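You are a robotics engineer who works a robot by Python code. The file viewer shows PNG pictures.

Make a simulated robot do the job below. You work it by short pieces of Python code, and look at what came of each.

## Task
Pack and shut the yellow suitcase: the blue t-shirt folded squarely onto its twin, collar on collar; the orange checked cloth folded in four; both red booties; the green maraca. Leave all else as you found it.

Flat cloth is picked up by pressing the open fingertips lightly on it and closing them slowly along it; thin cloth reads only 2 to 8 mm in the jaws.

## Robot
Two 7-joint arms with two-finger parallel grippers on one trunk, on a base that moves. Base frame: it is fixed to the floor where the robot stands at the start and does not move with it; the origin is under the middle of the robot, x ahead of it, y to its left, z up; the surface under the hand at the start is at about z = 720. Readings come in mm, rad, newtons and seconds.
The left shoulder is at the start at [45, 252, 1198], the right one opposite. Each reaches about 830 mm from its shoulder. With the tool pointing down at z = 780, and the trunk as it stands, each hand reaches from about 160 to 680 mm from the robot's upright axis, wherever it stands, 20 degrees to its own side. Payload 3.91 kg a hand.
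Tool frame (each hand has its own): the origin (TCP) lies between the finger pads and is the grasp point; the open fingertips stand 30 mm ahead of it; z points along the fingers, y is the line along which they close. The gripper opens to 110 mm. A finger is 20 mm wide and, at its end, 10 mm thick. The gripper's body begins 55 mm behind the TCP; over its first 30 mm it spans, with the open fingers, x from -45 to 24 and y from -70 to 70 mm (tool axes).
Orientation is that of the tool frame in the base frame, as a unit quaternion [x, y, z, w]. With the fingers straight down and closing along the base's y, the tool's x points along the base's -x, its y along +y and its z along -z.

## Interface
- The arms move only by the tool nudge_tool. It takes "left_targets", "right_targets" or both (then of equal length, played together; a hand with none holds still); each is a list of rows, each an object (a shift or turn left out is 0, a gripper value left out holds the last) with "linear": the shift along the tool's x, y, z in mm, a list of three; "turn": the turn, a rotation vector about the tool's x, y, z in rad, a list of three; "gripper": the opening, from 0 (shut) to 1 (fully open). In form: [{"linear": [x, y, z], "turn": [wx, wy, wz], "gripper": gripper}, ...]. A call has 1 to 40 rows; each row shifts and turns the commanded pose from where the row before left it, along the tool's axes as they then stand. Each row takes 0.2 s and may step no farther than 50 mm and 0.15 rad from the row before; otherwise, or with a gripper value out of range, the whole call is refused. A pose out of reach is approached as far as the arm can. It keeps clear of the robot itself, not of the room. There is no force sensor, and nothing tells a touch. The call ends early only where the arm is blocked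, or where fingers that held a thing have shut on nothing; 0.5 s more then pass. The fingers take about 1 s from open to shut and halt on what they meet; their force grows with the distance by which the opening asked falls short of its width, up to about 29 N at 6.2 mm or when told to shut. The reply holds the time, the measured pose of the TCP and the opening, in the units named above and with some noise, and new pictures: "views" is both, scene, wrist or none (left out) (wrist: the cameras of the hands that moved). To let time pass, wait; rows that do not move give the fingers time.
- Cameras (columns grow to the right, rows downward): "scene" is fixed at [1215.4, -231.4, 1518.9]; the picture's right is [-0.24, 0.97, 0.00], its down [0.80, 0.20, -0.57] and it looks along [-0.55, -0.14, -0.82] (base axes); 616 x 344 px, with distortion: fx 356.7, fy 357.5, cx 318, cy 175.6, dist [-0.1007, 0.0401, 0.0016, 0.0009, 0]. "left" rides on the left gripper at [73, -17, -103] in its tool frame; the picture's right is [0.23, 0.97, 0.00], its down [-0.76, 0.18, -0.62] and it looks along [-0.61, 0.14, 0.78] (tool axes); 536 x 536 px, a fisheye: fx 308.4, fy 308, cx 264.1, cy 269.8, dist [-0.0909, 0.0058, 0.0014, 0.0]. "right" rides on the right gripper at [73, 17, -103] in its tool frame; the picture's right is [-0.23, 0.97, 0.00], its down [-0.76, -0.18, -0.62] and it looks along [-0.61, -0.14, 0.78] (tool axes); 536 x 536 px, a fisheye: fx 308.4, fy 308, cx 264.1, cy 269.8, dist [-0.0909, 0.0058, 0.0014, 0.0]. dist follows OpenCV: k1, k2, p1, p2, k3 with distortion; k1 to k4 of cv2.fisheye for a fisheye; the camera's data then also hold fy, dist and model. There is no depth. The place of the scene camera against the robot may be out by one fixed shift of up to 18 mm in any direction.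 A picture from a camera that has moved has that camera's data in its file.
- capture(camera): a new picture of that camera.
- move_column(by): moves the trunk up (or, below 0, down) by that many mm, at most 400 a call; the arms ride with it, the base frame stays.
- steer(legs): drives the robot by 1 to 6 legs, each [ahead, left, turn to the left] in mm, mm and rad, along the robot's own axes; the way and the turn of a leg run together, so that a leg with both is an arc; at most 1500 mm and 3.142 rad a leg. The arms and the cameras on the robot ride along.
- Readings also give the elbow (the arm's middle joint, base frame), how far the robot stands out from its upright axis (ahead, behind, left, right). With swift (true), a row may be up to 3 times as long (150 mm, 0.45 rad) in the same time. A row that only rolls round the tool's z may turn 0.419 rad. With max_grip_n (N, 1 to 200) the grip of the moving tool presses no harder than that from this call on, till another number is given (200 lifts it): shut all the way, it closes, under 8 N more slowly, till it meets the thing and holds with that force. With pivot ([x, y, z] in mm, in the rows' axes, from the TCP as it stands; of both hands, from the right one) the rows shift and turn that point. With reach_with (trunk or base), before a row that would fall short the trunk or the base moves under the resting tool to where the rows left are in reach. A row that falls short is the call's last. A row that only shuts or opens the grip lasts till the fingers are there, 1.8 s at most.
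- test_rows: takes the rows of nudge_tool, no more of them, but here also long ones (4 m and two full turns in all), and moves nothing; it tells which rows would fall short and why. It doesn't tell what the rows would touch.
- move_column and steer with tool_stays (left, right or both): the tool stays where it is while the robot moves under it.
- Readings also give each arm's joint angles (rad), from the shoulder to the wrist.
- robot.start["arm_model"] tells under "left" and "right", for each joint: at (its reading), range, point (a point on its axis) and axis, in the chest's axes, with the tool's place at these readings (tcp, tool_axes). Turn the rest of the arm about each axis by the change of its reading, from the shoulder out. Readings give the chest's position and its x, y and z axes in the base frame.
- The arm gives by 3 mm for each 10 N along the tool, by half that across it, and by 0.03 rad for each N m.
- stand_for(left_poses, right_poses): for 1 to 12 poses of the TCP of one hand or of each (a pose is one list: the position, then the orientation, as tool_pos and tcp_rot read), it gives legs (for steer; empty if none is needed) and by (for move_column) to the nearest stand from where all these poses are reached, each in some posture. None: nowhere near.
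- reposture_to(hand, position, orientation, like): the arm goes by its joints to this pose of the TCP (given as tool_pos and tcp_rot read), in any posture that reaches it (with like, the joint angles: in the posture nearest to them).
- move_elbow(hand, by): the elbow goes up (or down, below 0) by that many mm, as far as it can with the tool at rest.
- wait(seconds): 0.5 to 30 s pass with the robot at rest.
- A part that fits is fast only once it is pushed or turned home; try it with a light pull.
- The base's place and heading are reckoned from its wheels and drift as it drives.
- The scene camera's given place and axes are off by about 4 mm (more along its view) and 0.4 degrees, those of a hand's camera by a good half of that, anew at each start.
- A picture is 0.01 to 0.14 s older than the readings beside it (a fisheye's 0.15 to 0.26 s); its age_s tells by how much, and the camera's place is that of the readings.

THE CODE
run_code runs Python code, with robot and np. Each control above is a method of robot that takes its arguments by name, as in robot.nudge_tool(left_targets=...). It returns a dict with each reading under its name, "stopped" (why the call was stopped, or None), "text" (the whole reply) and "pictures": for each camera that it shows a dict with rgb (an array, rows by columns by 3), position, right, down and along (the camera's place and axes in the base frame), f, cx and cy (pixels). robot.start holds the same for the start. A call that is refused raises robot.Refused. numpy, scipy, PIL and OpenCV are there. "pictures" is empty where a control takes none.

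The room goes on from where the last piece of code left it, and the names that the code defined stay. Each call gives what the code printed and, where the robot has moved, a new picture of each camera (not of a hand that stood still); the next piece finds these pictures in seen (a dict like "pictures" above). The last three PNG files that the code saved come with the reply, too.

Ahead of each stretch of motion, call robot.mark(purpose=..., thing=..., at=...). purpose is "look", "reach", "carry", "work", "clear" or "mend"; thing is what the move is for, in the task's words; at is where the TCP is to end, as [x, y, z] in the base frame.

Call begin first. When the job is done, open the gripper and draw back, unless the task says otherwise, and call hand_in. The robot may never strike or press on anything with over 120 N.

Request:
begin()

```text
The code runs in /workdir/runs/start0.
time_s: 0.0
left_tool_pos: [363.1, -8.9, 911.3]
left_tcp_rot: [0.003, 1.0, -0.001, -0.001]
left_opening: 109.9
left_joint angles: [1.569, 0.234, -1.517, 1.895, -1.899, 1.649, -1.506]
left_elbow: [356.1, 300.0, 1086.2]
right_tool_pos: [383.8, -397.9, 889.6]
right_tcp_rot: [0.003, 1.0, 0.0, 0.0]
right_opening: 109.9
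right_joint angles: [0.553, 1.018, -0.258, 2.037, 1.073, -1.792, 0.545]
right_elbow: [110.8, -530.9, 1026.2]
trunk travel left (down, up): [-455.0, 59.0]
robot x, y, heading: [3.7, 4.7, -0.002]
stands out: [440.0, 280.0, 360.0, 610.0]
chest position: [26.2, 0.1, 1204.8]
chest axes: [[0.9407, 0.0, -0.3393], [0.0, 1.0, 0.0], [0.3393, 0.0, 0.9407]]
at 0 s; pictures: scene, right, left
```

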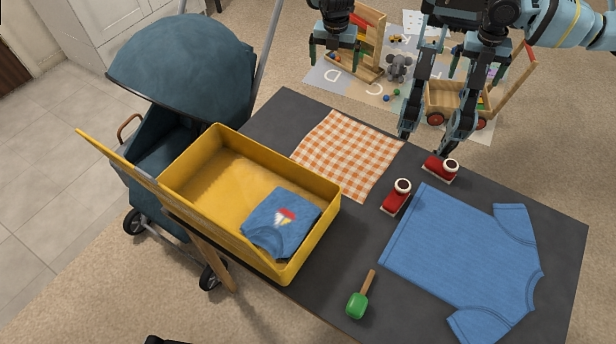

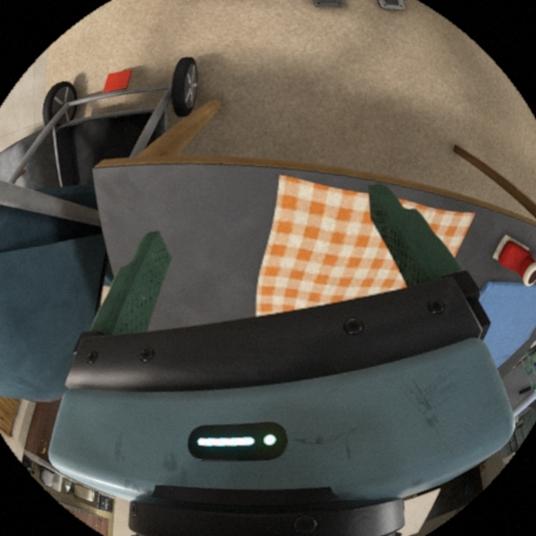

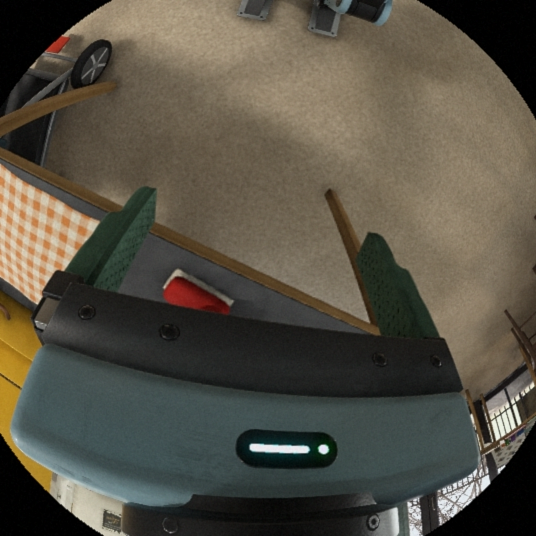

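```python
import cv2, json
from PIL import Image
s=robot.start
print(s.keys())
for k in s:
    if k not in('pictures','text'): print(k, s[k])
for c,p in s['pictures'].items():
    print(c,{k:(v if k!='rgb' else v.shape) for k,v in p.items()})
im=s['pictures']['scene']['rgb']
Image.fromarray(im).resize((1848,1032),Image.LANCZOS).save('scene3.png')
```

```text
dict_keys(['stopped', 'text', 'time_s', 'left_tool_pos', 'left_tcp_rot', 'left_opening', 'left_joint angles', 'left_elbow', 'right_tool_pos', 'right_tcp_rot', 'right_opening', 'right_joint angles', 'right_elbow', 'trunk travel left (down, up)', 'robot x, y, heading', 'stands out', 'chest position', 'chest axes', 'pictures', 'arm_model'])
stopped None
time_s 0.0
left_tool_pos [363.1, -8.9, 911.3]
left_tcp_rot [0.003, 1.0, -0.001, -0.001]
left_opening 109.9
left_joint angles [1.569, 0.234, -1.517, 1.895, -1.899, 1.649, -1.506]
left_elbow [356.1, 300.0, 1086.2]
right_tool_pos [383.8, -397.9, 889.6]
right_tcp_rot [0.003, 1.0, 0.0, 0.0]
right_opening 109.9
right_joint angles [0.553, 1.018, -0.258, 2.037, 1.073, -1.792, 0.545]
right_elbow [110.8, -530.9, 1026.2]
trunk travel left (down, up) [-455.0, 59.0]
robot x, y, heading [3.7, 4.7, -0.002]
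stands out [440.0, 280.0, 360.0, 610.0]
chest position [26.2, 0.1, 1204.8]
chest axes [[0.9407, 0.0, -0.3393], [0.0, 1.0, 0.0], [0.3393, 0.0, 0.9407]]
arm_model {'left': {'at': [1.56853, 0.23353, -1.51599, 1.89578, -1.89909, 1.64934, -1.50674], 'range': [[-1.15192, 2.96706], [-0.40143, 2.56563], [-2.56563, 2.56563], [0.03491, 2.51327], [-2.86234, 2.86234], [-2.00713, 2.00713], [-3.00197, 3.00197]], 'point': [[20.0, 182.0, 0.0], [20.0, 252.0, 0.0], [117.1, 275.1, -0.2], [350.7, 299.9, 0.9], [371.6, 199.4, 6.4], [352.5, -8.3, 17.3], [371.0, -8.4, -34.5]], 'axis': [[0.0, -1.0, 0.0], [0.0024, 0.0, 1.0], [-0.9728, -0.2315, 0.0023], [0.0103, -0.0533, -0.9985], [0.0914, 0.9945, -0.0521], [0.9392, -0.0687, 0.3363], [-0.337, 0.0014, 0.9415]], 'slides': [False, False, False, False, False, False, False], 'tcp': [416.5, -8.6, -161.6], 'tool_axes': [[-0.9415, 0.0046, -0.3371], [0.0048, 1.0, 0.0002], [0.337, -0.0014, -0.9415]]}, 'right': {'at': [0.55292, 1.0177, -0.25779, 2.03715, 1.0732, -1.79228, 0.54507], 'range': [[-1.15192, 2.96706], [-0.40143, 2.56563], [-2.56563, 2.56563], [0.03491, 2.51327], [-2.86234, 2.86234], [-2.00713, 2.00713], [-3.00197, 3.00197]], 'point': [[20.0, -182.0, 0.0], [20.0, -252.0, 0.0], [47.6, -337.0, -44.6], [139.9, -531.2, -139.1], [230.0, -502.8, -98.5], [378.9, -397.9, 3.8], [397.5, -397.9, -48.0]], 'axis': [[0.0, -1.0, 0.0], [-0.851, 0.0, -0.5252], [0.2759, -0.8509, -0.447], [-0.2153, -0.508, 0.834], [0.7126, 0.5022, 0.4898], [0.4839, -0.8574, 0.175], [0.3389, -0.0008, -0.9408]], 'slides': [False, False, False, False, False, False, False], 'tcp': [443.3, -398.0, -175.0], 'tool_axes': [[-0.9408, 0.0046, -0.3389], [0.0046, 1.0, 0.0008], [0.3389, -0.0008, -0.9408]]}}
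scene {'position': array([1215.4, -231.4, 1518.9]), 'right': array([-0.2426,  0.9701,  0.    ]), 'down': array([ 0.7975,  0.1994, -0.5694]), 'along': array([-0.5524, -0.1382, -0.822 ]), 'f': 356.7, 'cx': 318.0, 'cy': 175.6, 'fy': 357.5, 'dist': array([-0.1007,  0.0401,  0.0016,  0.0009,  0.    ]), 'model': 'radial', 'age_s': 0.1, 'rgb': (344, 616, 3)}
right {'position': array([ 310.3, -380.5,  992.7]), 'right': array([ 2.309e-01,  9.730e-01, -2.000e-04]), 'down': array([ 0.7615, -0.1806,  0.6225]), 'along': array([ 0.6057, -0.1439, -0.7826]), 'f': 308.4, 'cx': 264.1, 'cy': 269.8, 'fy': 308.0, 'dist': array([-0.0909,  0.0058,  0.0014,  0.    ]), 'model': 'fisheye', 'age_s': 0.168, 'rgb': (536, 536, 3)}
left {'position': array([ 290.9,  -24.9, 1014.6]), 'right': array([-2.233e-01,  9.748e-01, -1.000e-04]), 'down': array([0.7642, 0.1751, 0.6208]), 'along': array([ 0.6052,  0.1386, -0.784 ]), 'f': 308.4, 'cx': 264.1, 'cy': 269.8, 'fy': 308.0, 'dist': array([-0.0909,  0.0058,  0.0014,  0.    ]), 'model': 'fisheye', 'age_s': 0.196, 'rgb': (536, 536, 3)}
at 0 s; pictures: scene3.png
```

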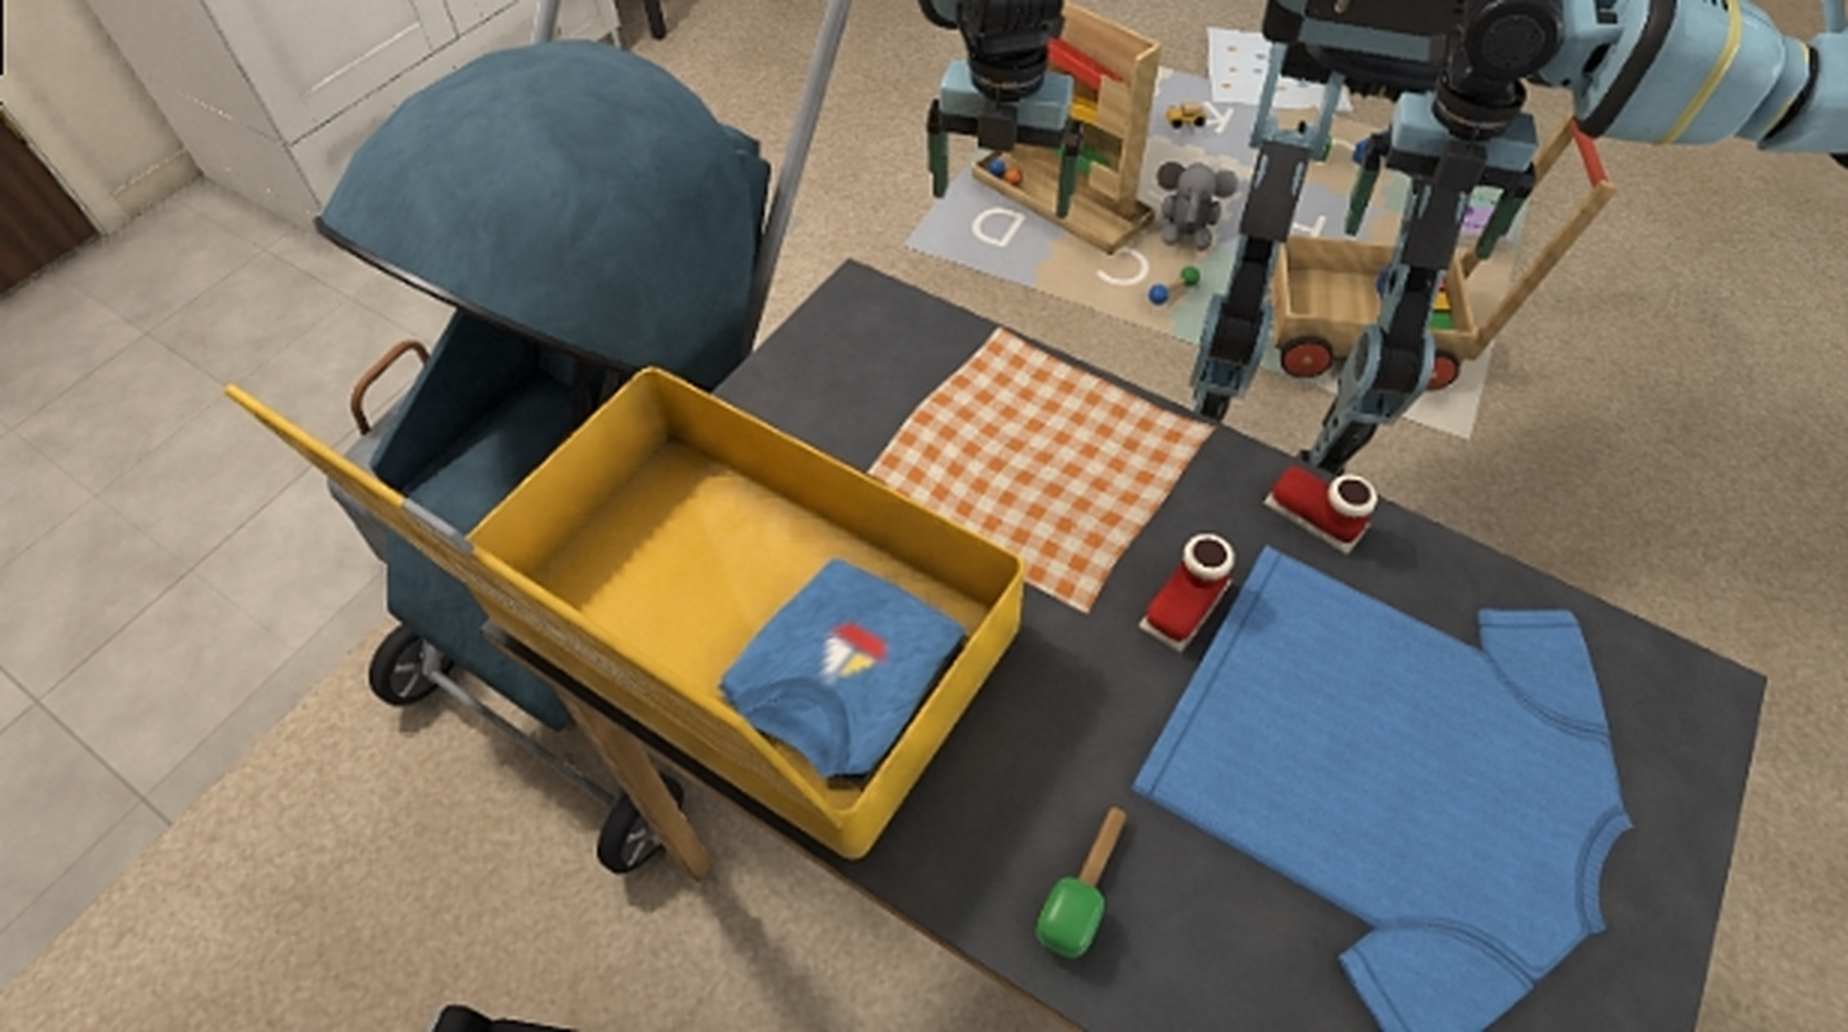

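```python
from scipy.spatial.transform import Rotation as Rot
def proj(p,P):
    P=np.atleast_2d(np.array(P,float)); d=P-p['position']
    x=d@p['right'];y=d@p['down'];z=d@p['along']
    k=p['dist']; fy=p.get('fy',p['f'])
    if p['model']=='fisheye':
        r=np.hypot(x,y); th=np.arctan2(r,z)
        td=th*(1+k[0]*th**2+k[1]*th**4+k[2]*th**6+k[3]*th**8)
        sc=td/np.maximum(r,1e-9)
        u=p['f']*x*sc+p['cx']; v=fy*y*sc+p['cy']
        u=np.where(th>1.5,-1e4,u)
    else:
        a=x/z;b=y/z;r2=a*a+b*b
        rad=1+k[0]*r2+k[1]*r2**2+k[4]*r2**3
        ad=a*rad+2*k[2]*a*b+k[3]*(r2+2*a*a); bd=b*rad+k[2]*(r2+2*b*b)+2*k[3]*a*b
        u=p['f']*ad+p['cx']; v=fy*bd+p['cy']
        u=np.where(z<=0,-1e4,u)
    return np.stack([u,v],-1)
def ray(p,uv):
    K=np.array([[p['f'],0,p['cx']],[0,p.get('fy',p['f']),p['cy']],[0,0,1]])
    pt=np.array(uv,float).reshape(1,1,2)
    if p['model']=='fisheye':
        xd=(uv[0]-p['cx'])/p['f']; yd=(uv[1]-p['cy'])/p['fy']; td=np.hypot(xd,yd); k=p['dist']
        ths=np.linspace(0,1.6,3000); tds=ths*(1+k[0]*ths**2+k[1]*ths**4+k[2]*ths**6+k[3]*ths**8)
        th=np.interp(td,tds,ths)
        v=np.array([np.sin(th)*xd/max(td,1e-9),np.sin(th)*yd/max(td,1e-9),np.cos(th)])
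    else:
        q=cv2.undistortPointsIter(pt,K,np.array(p['dist']),None,None,(cv2.TERM_CRITERIA_COUNT,50,1e-9)).ravel()
        v=np.array([q[0],q[1],1.])
    d=v[0]*p['right']+v[1]*p['down']+v[2]*p['along']
    return d/np.linalg.norm(d)
def onz(p,uv,z):
    d=ray(p,uv); t=(z-p['position'][2])/d[2]; return p['position']+t*d
def tri(obs):
    A=np.zeros((3,3));b=np.zeros(3)
    for p,uv in obs:
        d=ray(p,uv);M=np.eye(3)-np.outer(d,d);A+=M;b+=M@p['position']
    X=np.linalg.solve(A,b)
    return X,[np.round(proj(p,X)[0]-uv,1) for p,uv in obs]
def ortho(p,z,xr,yr,res=1.0,name=None,grid=50,marks=None):
    # picture: up = +x, left = +y
    xs=np.arange(xr[1],xr[0],-res); ys=np.arange(yr[1],yr[0],-res)
    X,Y=np.meshgrid(xs,ys,indexing='ij')
    uv=proj(p,np.stack([X.ravel(),Y.ravel(),np.full(X.size,z)],-1)).astype(np.float32)
    o=cv2.remap(p['rgb'],uv[:,0].reshape(X.shape),uv[:,1].reshape(X.shape),cv2.INTER_CUBIC)
    o=np.ascontiguousarray(o)
    if grid:
        ov=o.copy()
        for x in np.arange(np.ceil(xr[0]/grid)*grid,xr[1],grid):
            r=int(round((xr[1]-x)/res)); cv2.line(ov,(0,r),(o.shape[1],r),(255,255,255),1); cv2.putText(o,str(int(x)),(2,r-2),0,0.4,(255,255,0),1);cv2.putText(ov,str(int(x)),(2,r-2),0,0.4,(255,255,0),1)
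        for y in np.arange(np.ceil(yr[0]/grid)*grid,yr[1],grid):
            c=int(round((yr[1]-y)/res)); cv2.line(ov,(c,0),(c,o.shape[0]),(255,255,255),1); cv2.putText(o,str(int(y)),(c+2,12),0,0.4,(255,255,0),1);cv2.putText(ov,str(int(y)),(c+2,12),0,0.4,(255,255,0),1)
        o=cv2.addWeighted(o,0.75,ov,0.25,0)
    if marks is not None:
        for m in marks: cv2.circle(o,(int(round((yr[1]-m[1])/res)),int(round((xr[1]-m[0])/res))),3,(255,0,255),-1)
    if name: Image.fromarray(o).save(name)
    return o
def crop(p,box,sc,name):
    im=Image.fromarray(p['rgb'] if isinstance(p,dict) else p).crop(box); im=im.resize((im.width*sc,im.height*sc),Image.BICUBIC); im.save(name)
def avg(cam,n=6):
    ps=[robot.capture(camera=cam)['pictures'][cam] for _ in range(n)]
    p=dict(ps[-1]); p['rgb']=np.mean([q['rgb'].astype(float) for q in ps],0).round().astype(np.uint8); return p
S0=avg('scene',8); L0=avg('left',3); R0=avg('right',3)
ortho(S0,720,(200,1100),(-750,500),0.8,'o.png')
crop(S0,(60,100,360,300),6,'c.png')
print(robot.capture(camera='scene')['text'])
```

```text
taken
at 0 s; pictures: o.png, c.png
```

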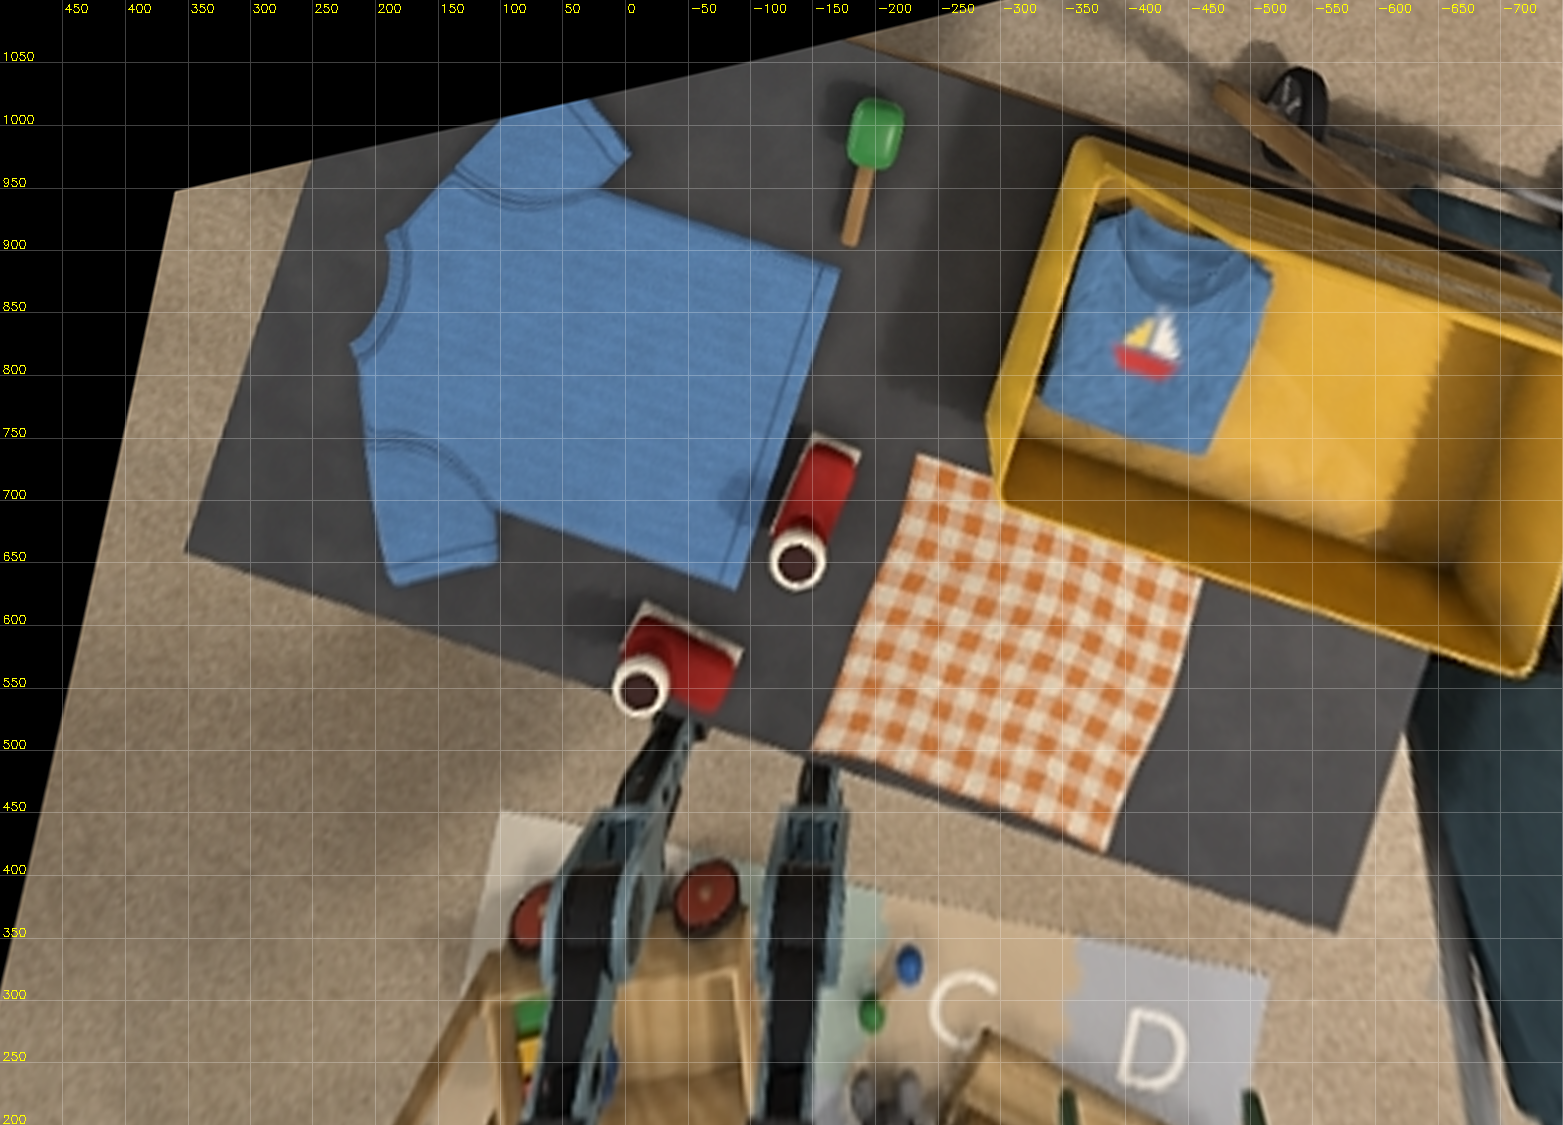

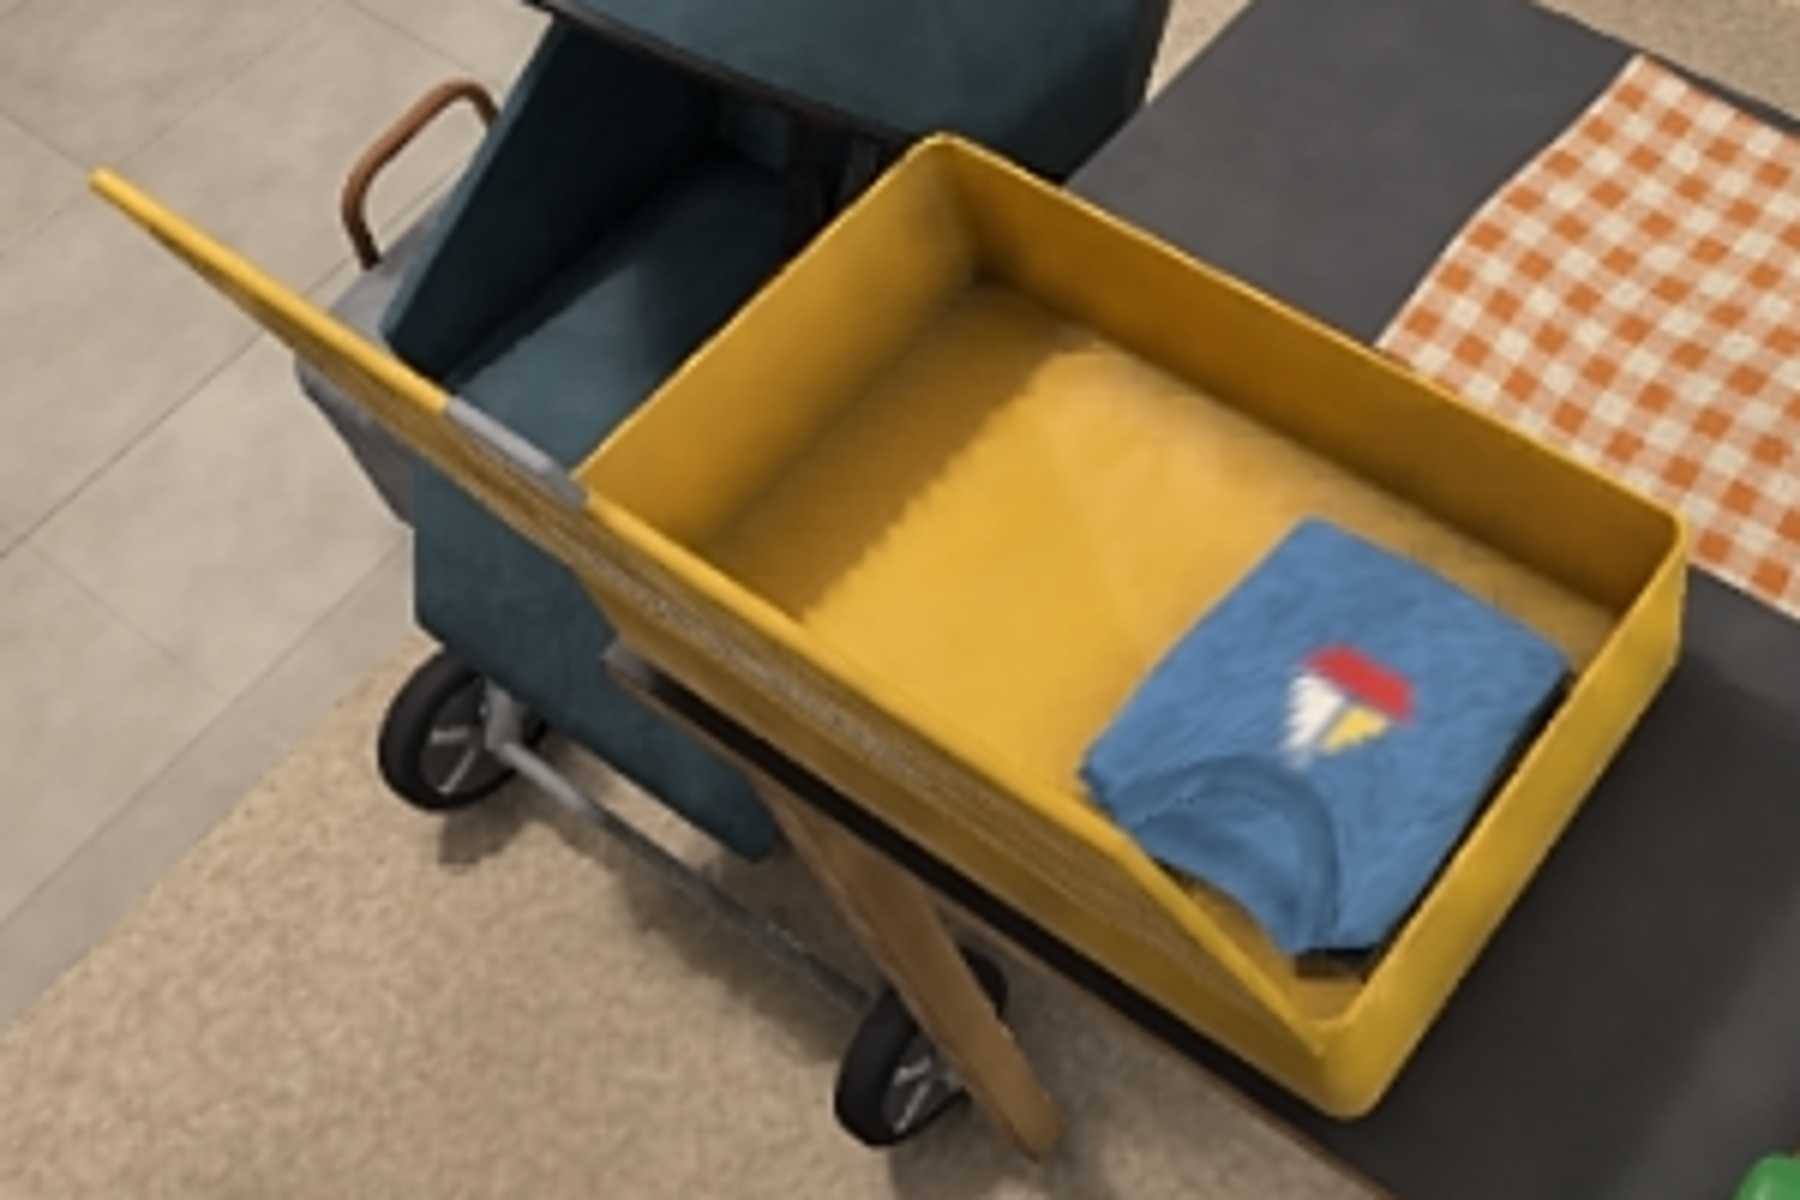

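```python
ortho(R0,720,(300,800),(-650,100),0.7,'or.png')
ortho(L0,720,(300,800),(-500,400),0.7,'ol.png')
crop(R0,(60,130,536,330),4,'cr.png')
```

```text
at 0 s; pictures: or.png, ol.png, cr.png
```

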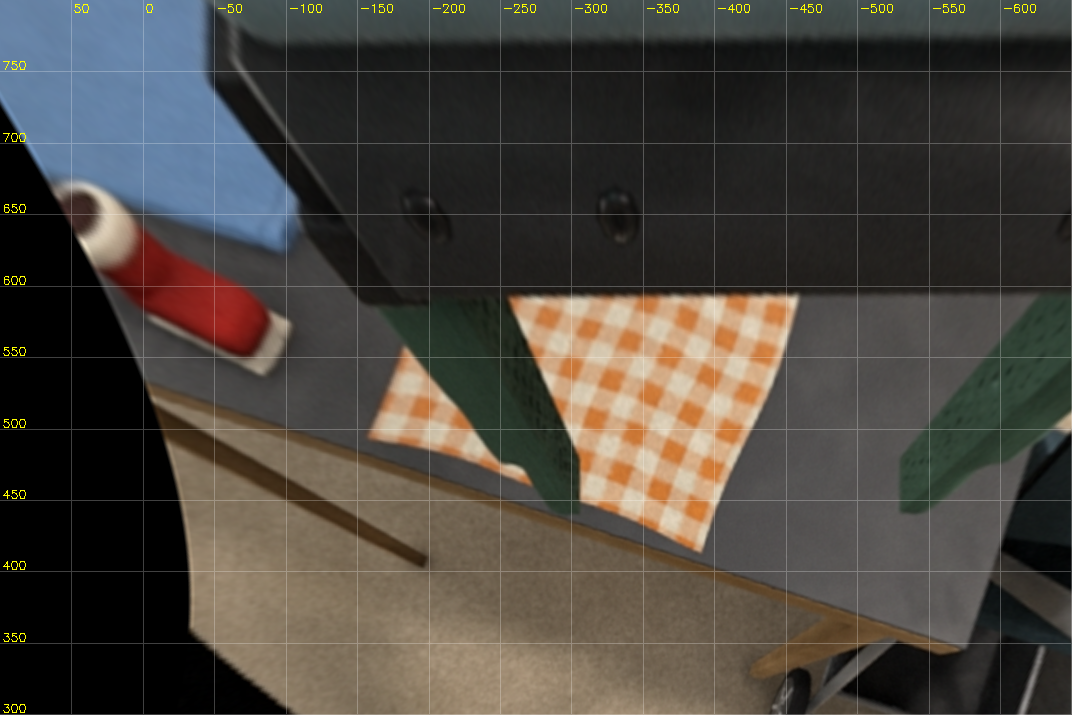

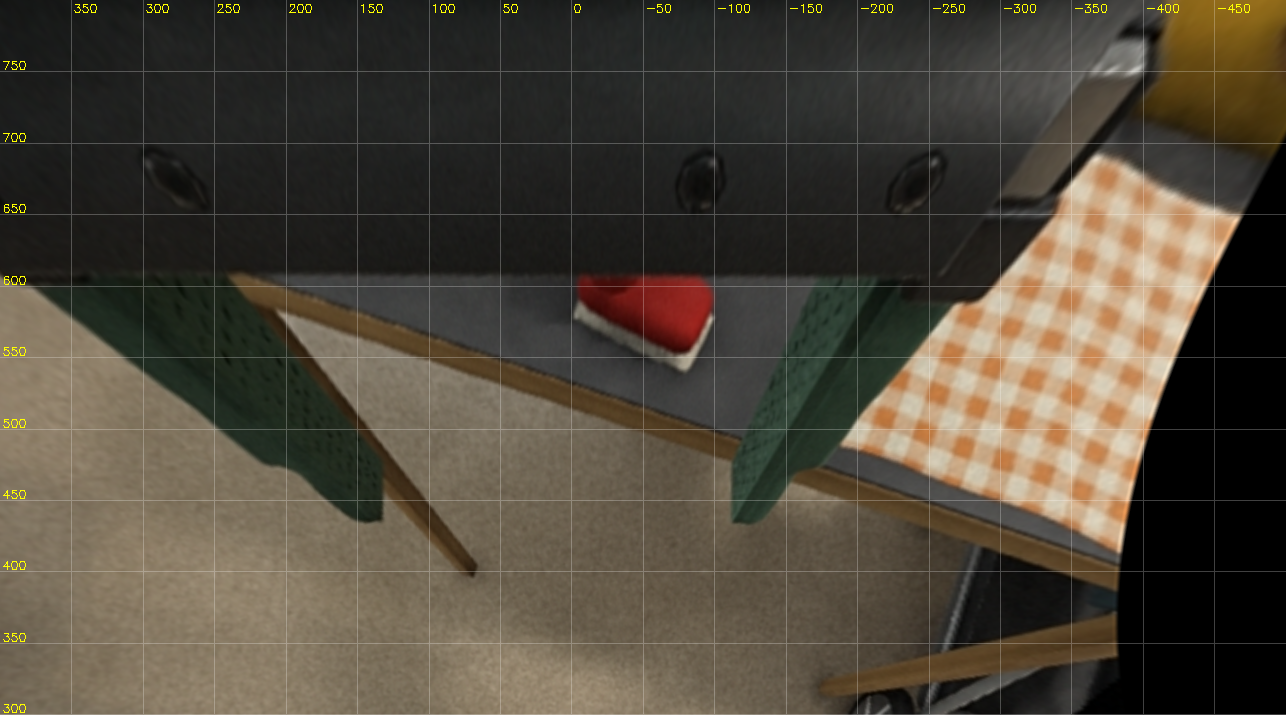

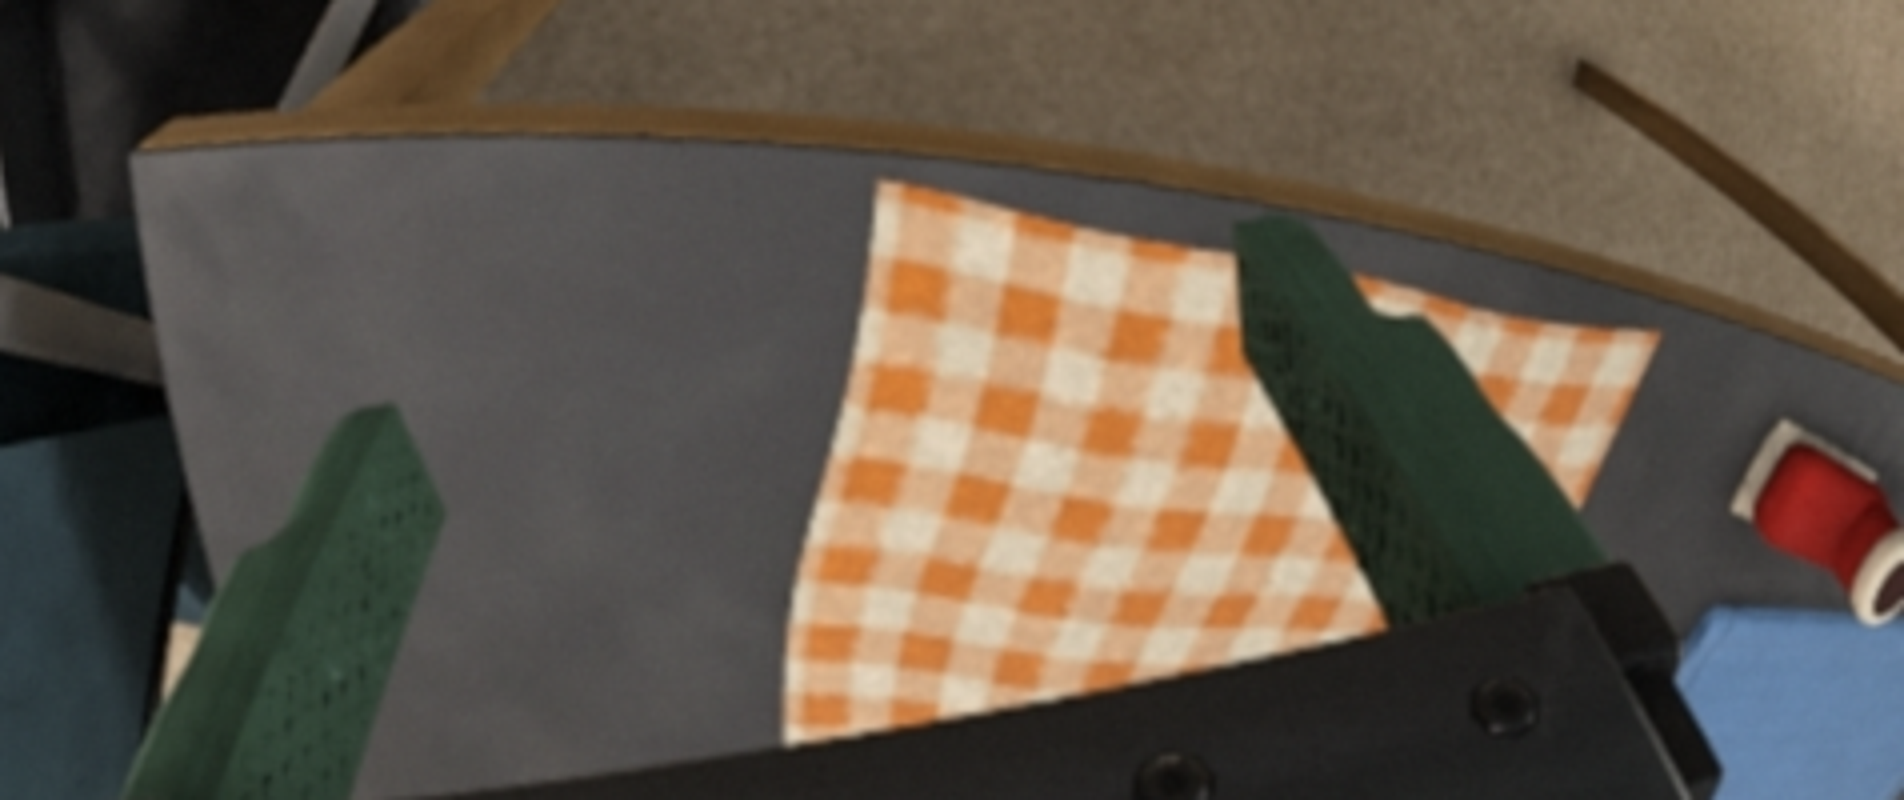

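```python
TH=-0.318
RT=np.array([[np.cos(TH),-np.sin(TH),0],[np.sin(TH),np.cos(TH),0],[0,0,1]])
def B(p): return RT@np.array(p,float)      # table->base
def T(p): return RT.T@np.array(p,float)    # base->table
SOFF=np.array([-7.,-7.,0.])
def tc(p,off=None):
    q=dict(p)
    pos=np.array(p['position'],float)
    if p['model']!='fisheye': pos=pos+SOFF
    q['position']=T(pos)+(0 if off is None else np.array(off))
    for k in('right','down','along'): q[k]=T(p[k])
    return q
S=tc(S0)
ortho(S,720,(480,1120),(-480,580),0.6,'o.png')
np.set_printoptions(precision=1,suppress=True)
for z in (720,800,810,820,830,840):
    print(z,[onz(S,uv,z)[:2] for uv in [(217,122),(340.5,186),(286,272),(156,179)]])
print('bottom',onz(S,(340,210),720),onz(S,(284,286),720),onz(S,(222,146),724))
for z in(1000,1050,1080,1100): print('lid',z,onz(S,(76,129),z),onz(S,(246,240),z),onz(S,(146,175),z))
print('feet',onz(S,(404,138),0),onz(S,(440,155),0))
crop(S0,(380,0,616,180),6,'c.png')
```

```text
720 [array([ 750.9, -514.2]), array([750.8, -75.2]), array([1022.4,  -62.4]), array([1002.8, -517. ])]
800 [array([ 798.1, -447.5]), array([798. , -52.5]), array([1042.4,  -41. ]), array([1024.8, -450.1])]
810 [array([ 804. , -439.2]), array([803.9, -49.7]), array([1044.9,  -38.3]), array([1027.5, -441.7])]
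820 [array([ 809.9, -430.9]), array([809.8, -46.9]), array([1047.4,  -35.7]), array([1030.3, -433.4])]
830 [array([ 815.8, -422.5]), array([815.7, -44. ]), array([1049.9,  -33. ]), array([1033., -425.])]
840 [array([ 821.7, -414.2]), array([821.6, -41.2]), array([1052.4,  -30.3]), array([1035.8, -416.6])]
bottom [814.6 -39.5 720. ] [1051.7  -47.4  720. ] [ 817.2 -434.1  724. ]
lid 1000 [1084.2 -521.2 1000. ] [1083.9  -70.9 1000. ] [1083.7 -305.4 1000. ]
lid 1050 [1097.5 -456.4 1050. ] [1097.2  -49.5 1050. ] [1097.  -261.4 1050. ]
lid 1080 [1105.5 -417.5 1080. ] [1105.2  -36.7 1080. ] [1105. -235. 1080.]
lid 1100 [1110.8 -391.6 1100. ] [1110.6  -28.1 1100. ] [1110.4 -217.3 1100. ]
feet [-143.1 -138.4    0. ] [-138.7   79.7    0. ]
at 0 s; pictures: o.png, c.png
```

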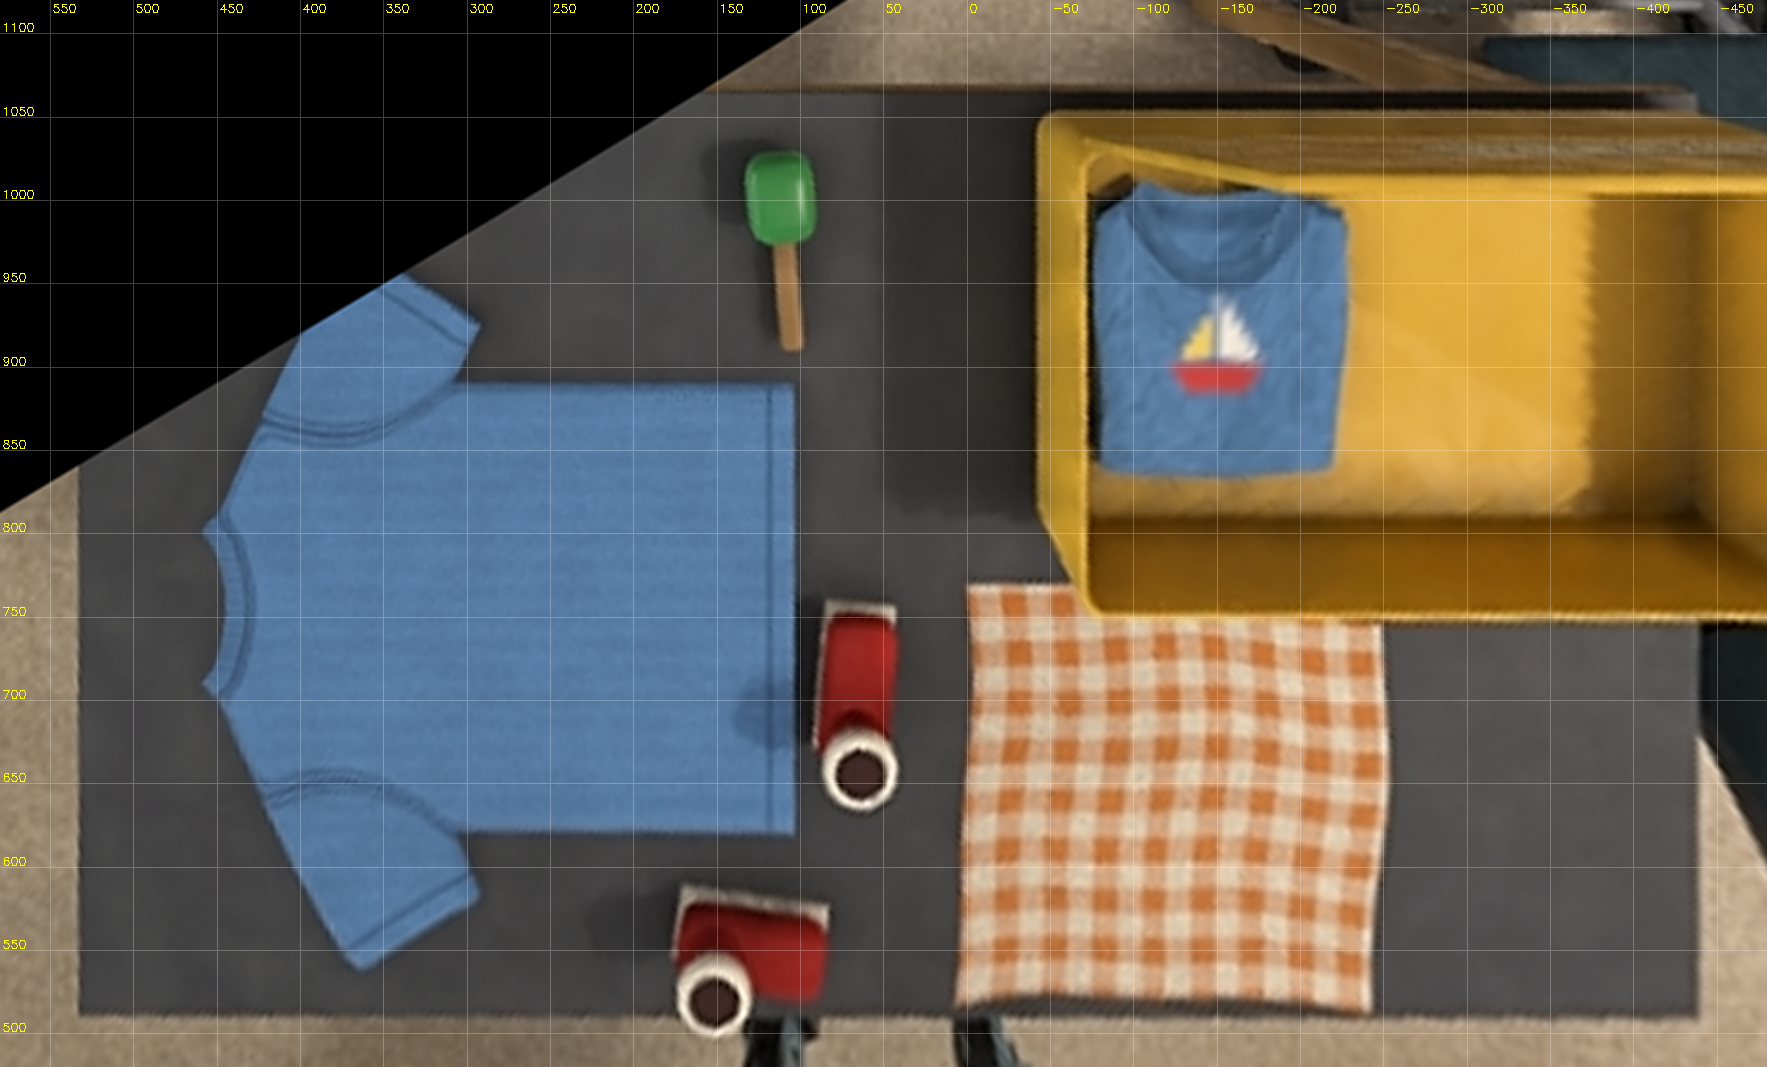

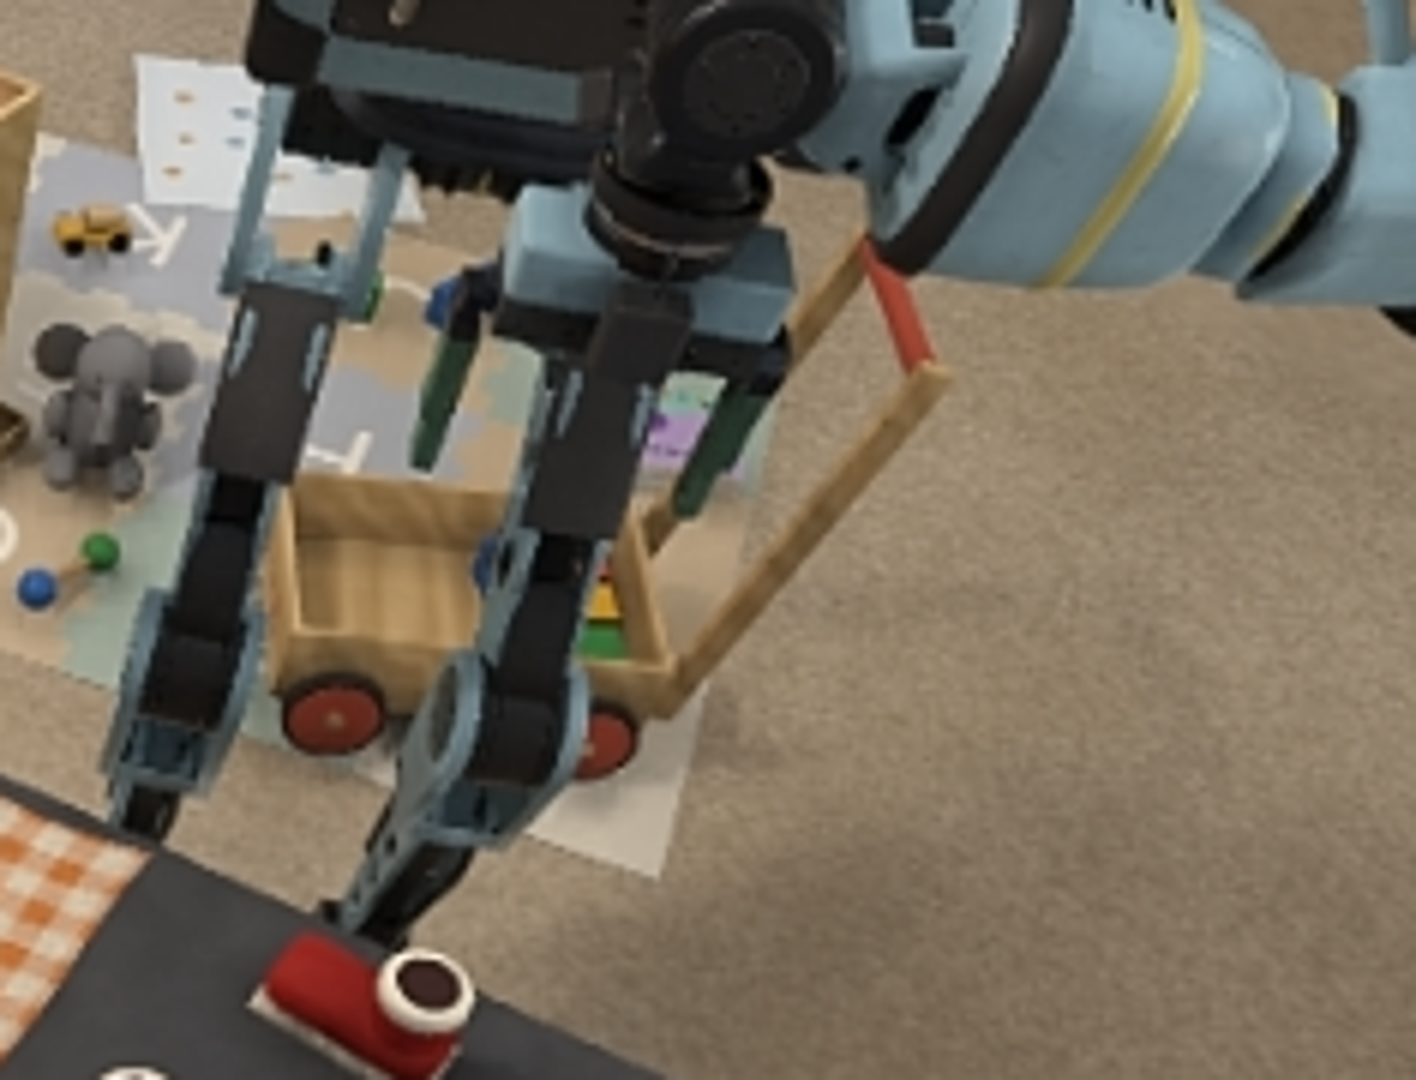

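```python
def ony(p,uv,y):
    d=ray(p,uv); t=(y-p['position'][1])/d[1]; return p['position']+t*d
for uv in [(428,20),(425,50),(420,78),(412,110),(404,138)]: print('R',ony(S0,uv,-105))
for uv in [(484,65),(477,88),(466,122),(440,155)]: print('L',ony(S0,uv,115))
for uv in [(452,16),(455,25)]: print('C',ony(S0,uv,0))
def ori(yaw=0,pitch=0,roll=0):
    # table frame. yaw about z; pitch>0: fingers point toward the hand's forward (-x tool) ; roll>0: fingers point toward tool +y
    R0_=np.diag([-1.,1,-1])
    return (Rot.from_euler('z',yaw,degrees=True)*Rot.from_euler('y',-pitch,degrees=True)*Rot.from_euler('x',roll,degrees=True)).as_matrix()@R0_
def pose(p,R): return list(map(float,B(p)))+list(map(float,Rot.from_matrix(RT@R).as_quat()))
print(ori(0,30,0)[:,2],ori(0,0,30)[:,2])
Lp=[pose((552,355,750),ori()),pose((815,355,760),ori(0,-30)),pose((960,355,750),ori()),pose((695,355,765),ori(0,30))]
Rp=[pose((631,134,750),ori()),pose((735,134,760),ori(0,-30)),pose((880,134,750),ori()),pose((776,134,765),ori(0,30))]
print(robot.stand_for(left_poses=Lp,right_poses=Rp)['text'])
```

```text
R [-346.9 -105.   621.3]
R [-107.9 -105.   624.2]
R [   4.2 -105.   566.3]
R [  50.5 -105.   428.1]
R [  59.4 -105.   253.6]
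L [ -1.2 115.  675.2]
L [ 40.2 115.  595.5]
L [ 99.4 115.  463.4]
L [-59.  115.   47.2]
C [-394.1    0.   632.3]
C [-232.3    0.   683.9]
[ 0.5  0.  -0.9] [ 0.   0.5 -0.9]
legs: None
by: None
at 0 s; pictures: scene
```

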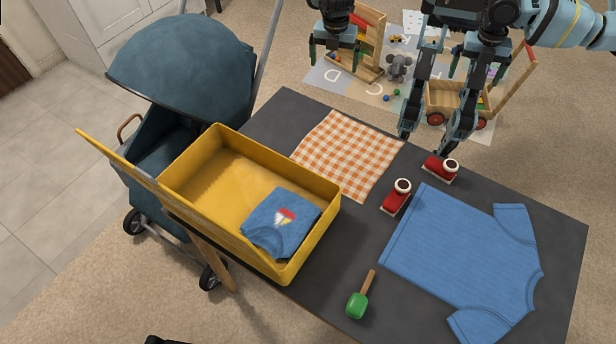

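```python
def sf(L=None,R=None):
    kw={}
    if L: kw['left_poses']=L
    if R: kw['right_poses']=R
    r=robot.stand_for(**kw)
    legs=r.get('legs')
    if legs is None: return None
    x,y,h=r.get('robot x, y, heading',st['robot x, y, heading'])
    for a,l,t in legs:
        if abs(t)<1e-6: dx,dy=a,l
        else: dx=(a*np.sin(t)-l*(1-np.cos(t)))/t; dy=(a*(1-np.cos(t))+l*np.sin(t))/t
        x+=dx*np.cos(h)-dy*np.sin(h); y+=dx*np.sin(h)+dy*np.cos(h); h+=t
    return legs,r.get('by'),T([x,y,0])[:2],round(np.degrees(h-TH),1)
st=robot.start
for i in range(4): print(i,sf([Lp[i]],[Rp[i]]))
print(sf([Lp[0],Lp[2]],[Rp[0],Rp[2]]))
print(sf([Lp[0],Lp[1]],[Rp[0],Rp[1]]))
print(sf([Lp[2],Lp[3]],[Rp[2],Rp[3]]))
for u in (800,900,1000,1050,1100): print(u,sf([pose((u,355,750),ori())]))
```

```text
0 ([[75.0, 0.0, 0.0]], -200.0, array([73.3, 28.9]), np.float64(18.1))
1 ([[450.0, 0.0, 0.0]], -200.0, array([429.8, 145.5]), np.float64(18.1))
2 ([[525.0, 0.0, 0.0]], -100.0, array([501.1, 168.8]), np.float64(18.1))
3 ([[150.0, 75.0, 0.0]], -100.0, array([121.3, 123.5]), np.float64(18.1))
([[450.0, 75.0, 0.0], [0.0, 0.0, -0.262]], 0.0, array([406.5, 216.8]), np.float64(3.1))
([[450.0, 0.0, 0.0]], 0.0, array([429.8, 145.5]), np.float64(18.1))
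([[450.0, 75.0, 0.0], [0.0, 0.0, -0.262]], 0.0, array([406.5, 216.8]), np.float64(3.1))
800 ([[300.0, 0.0, 0.0]], -200.0, array([287.2,  98.9]), np.float64(18.1))
900 ([[450.0, 0.0, 0.0]], -100.0, array([429.8, 145.5]), np.float64(18.1))
1000 ([[450.0, -75.0, 0.0], [0.0, 0.0, -0.262]], -100.0, array([453.1,  74.2]), np.float64(3.1))
1050 ([[450.0, -150.0, 0.0], [0.0, 0.0, -0.262]], -200.0, array([476.4,   2.9]), np.float64(3.1))
1100 ([[525.0, 0.0, 0.0], [0.0, 0.0, -0.524]], -100.0, array([501.1, 168.8]), np.float64(-11.9))
at 0 s; pictures: scene
```

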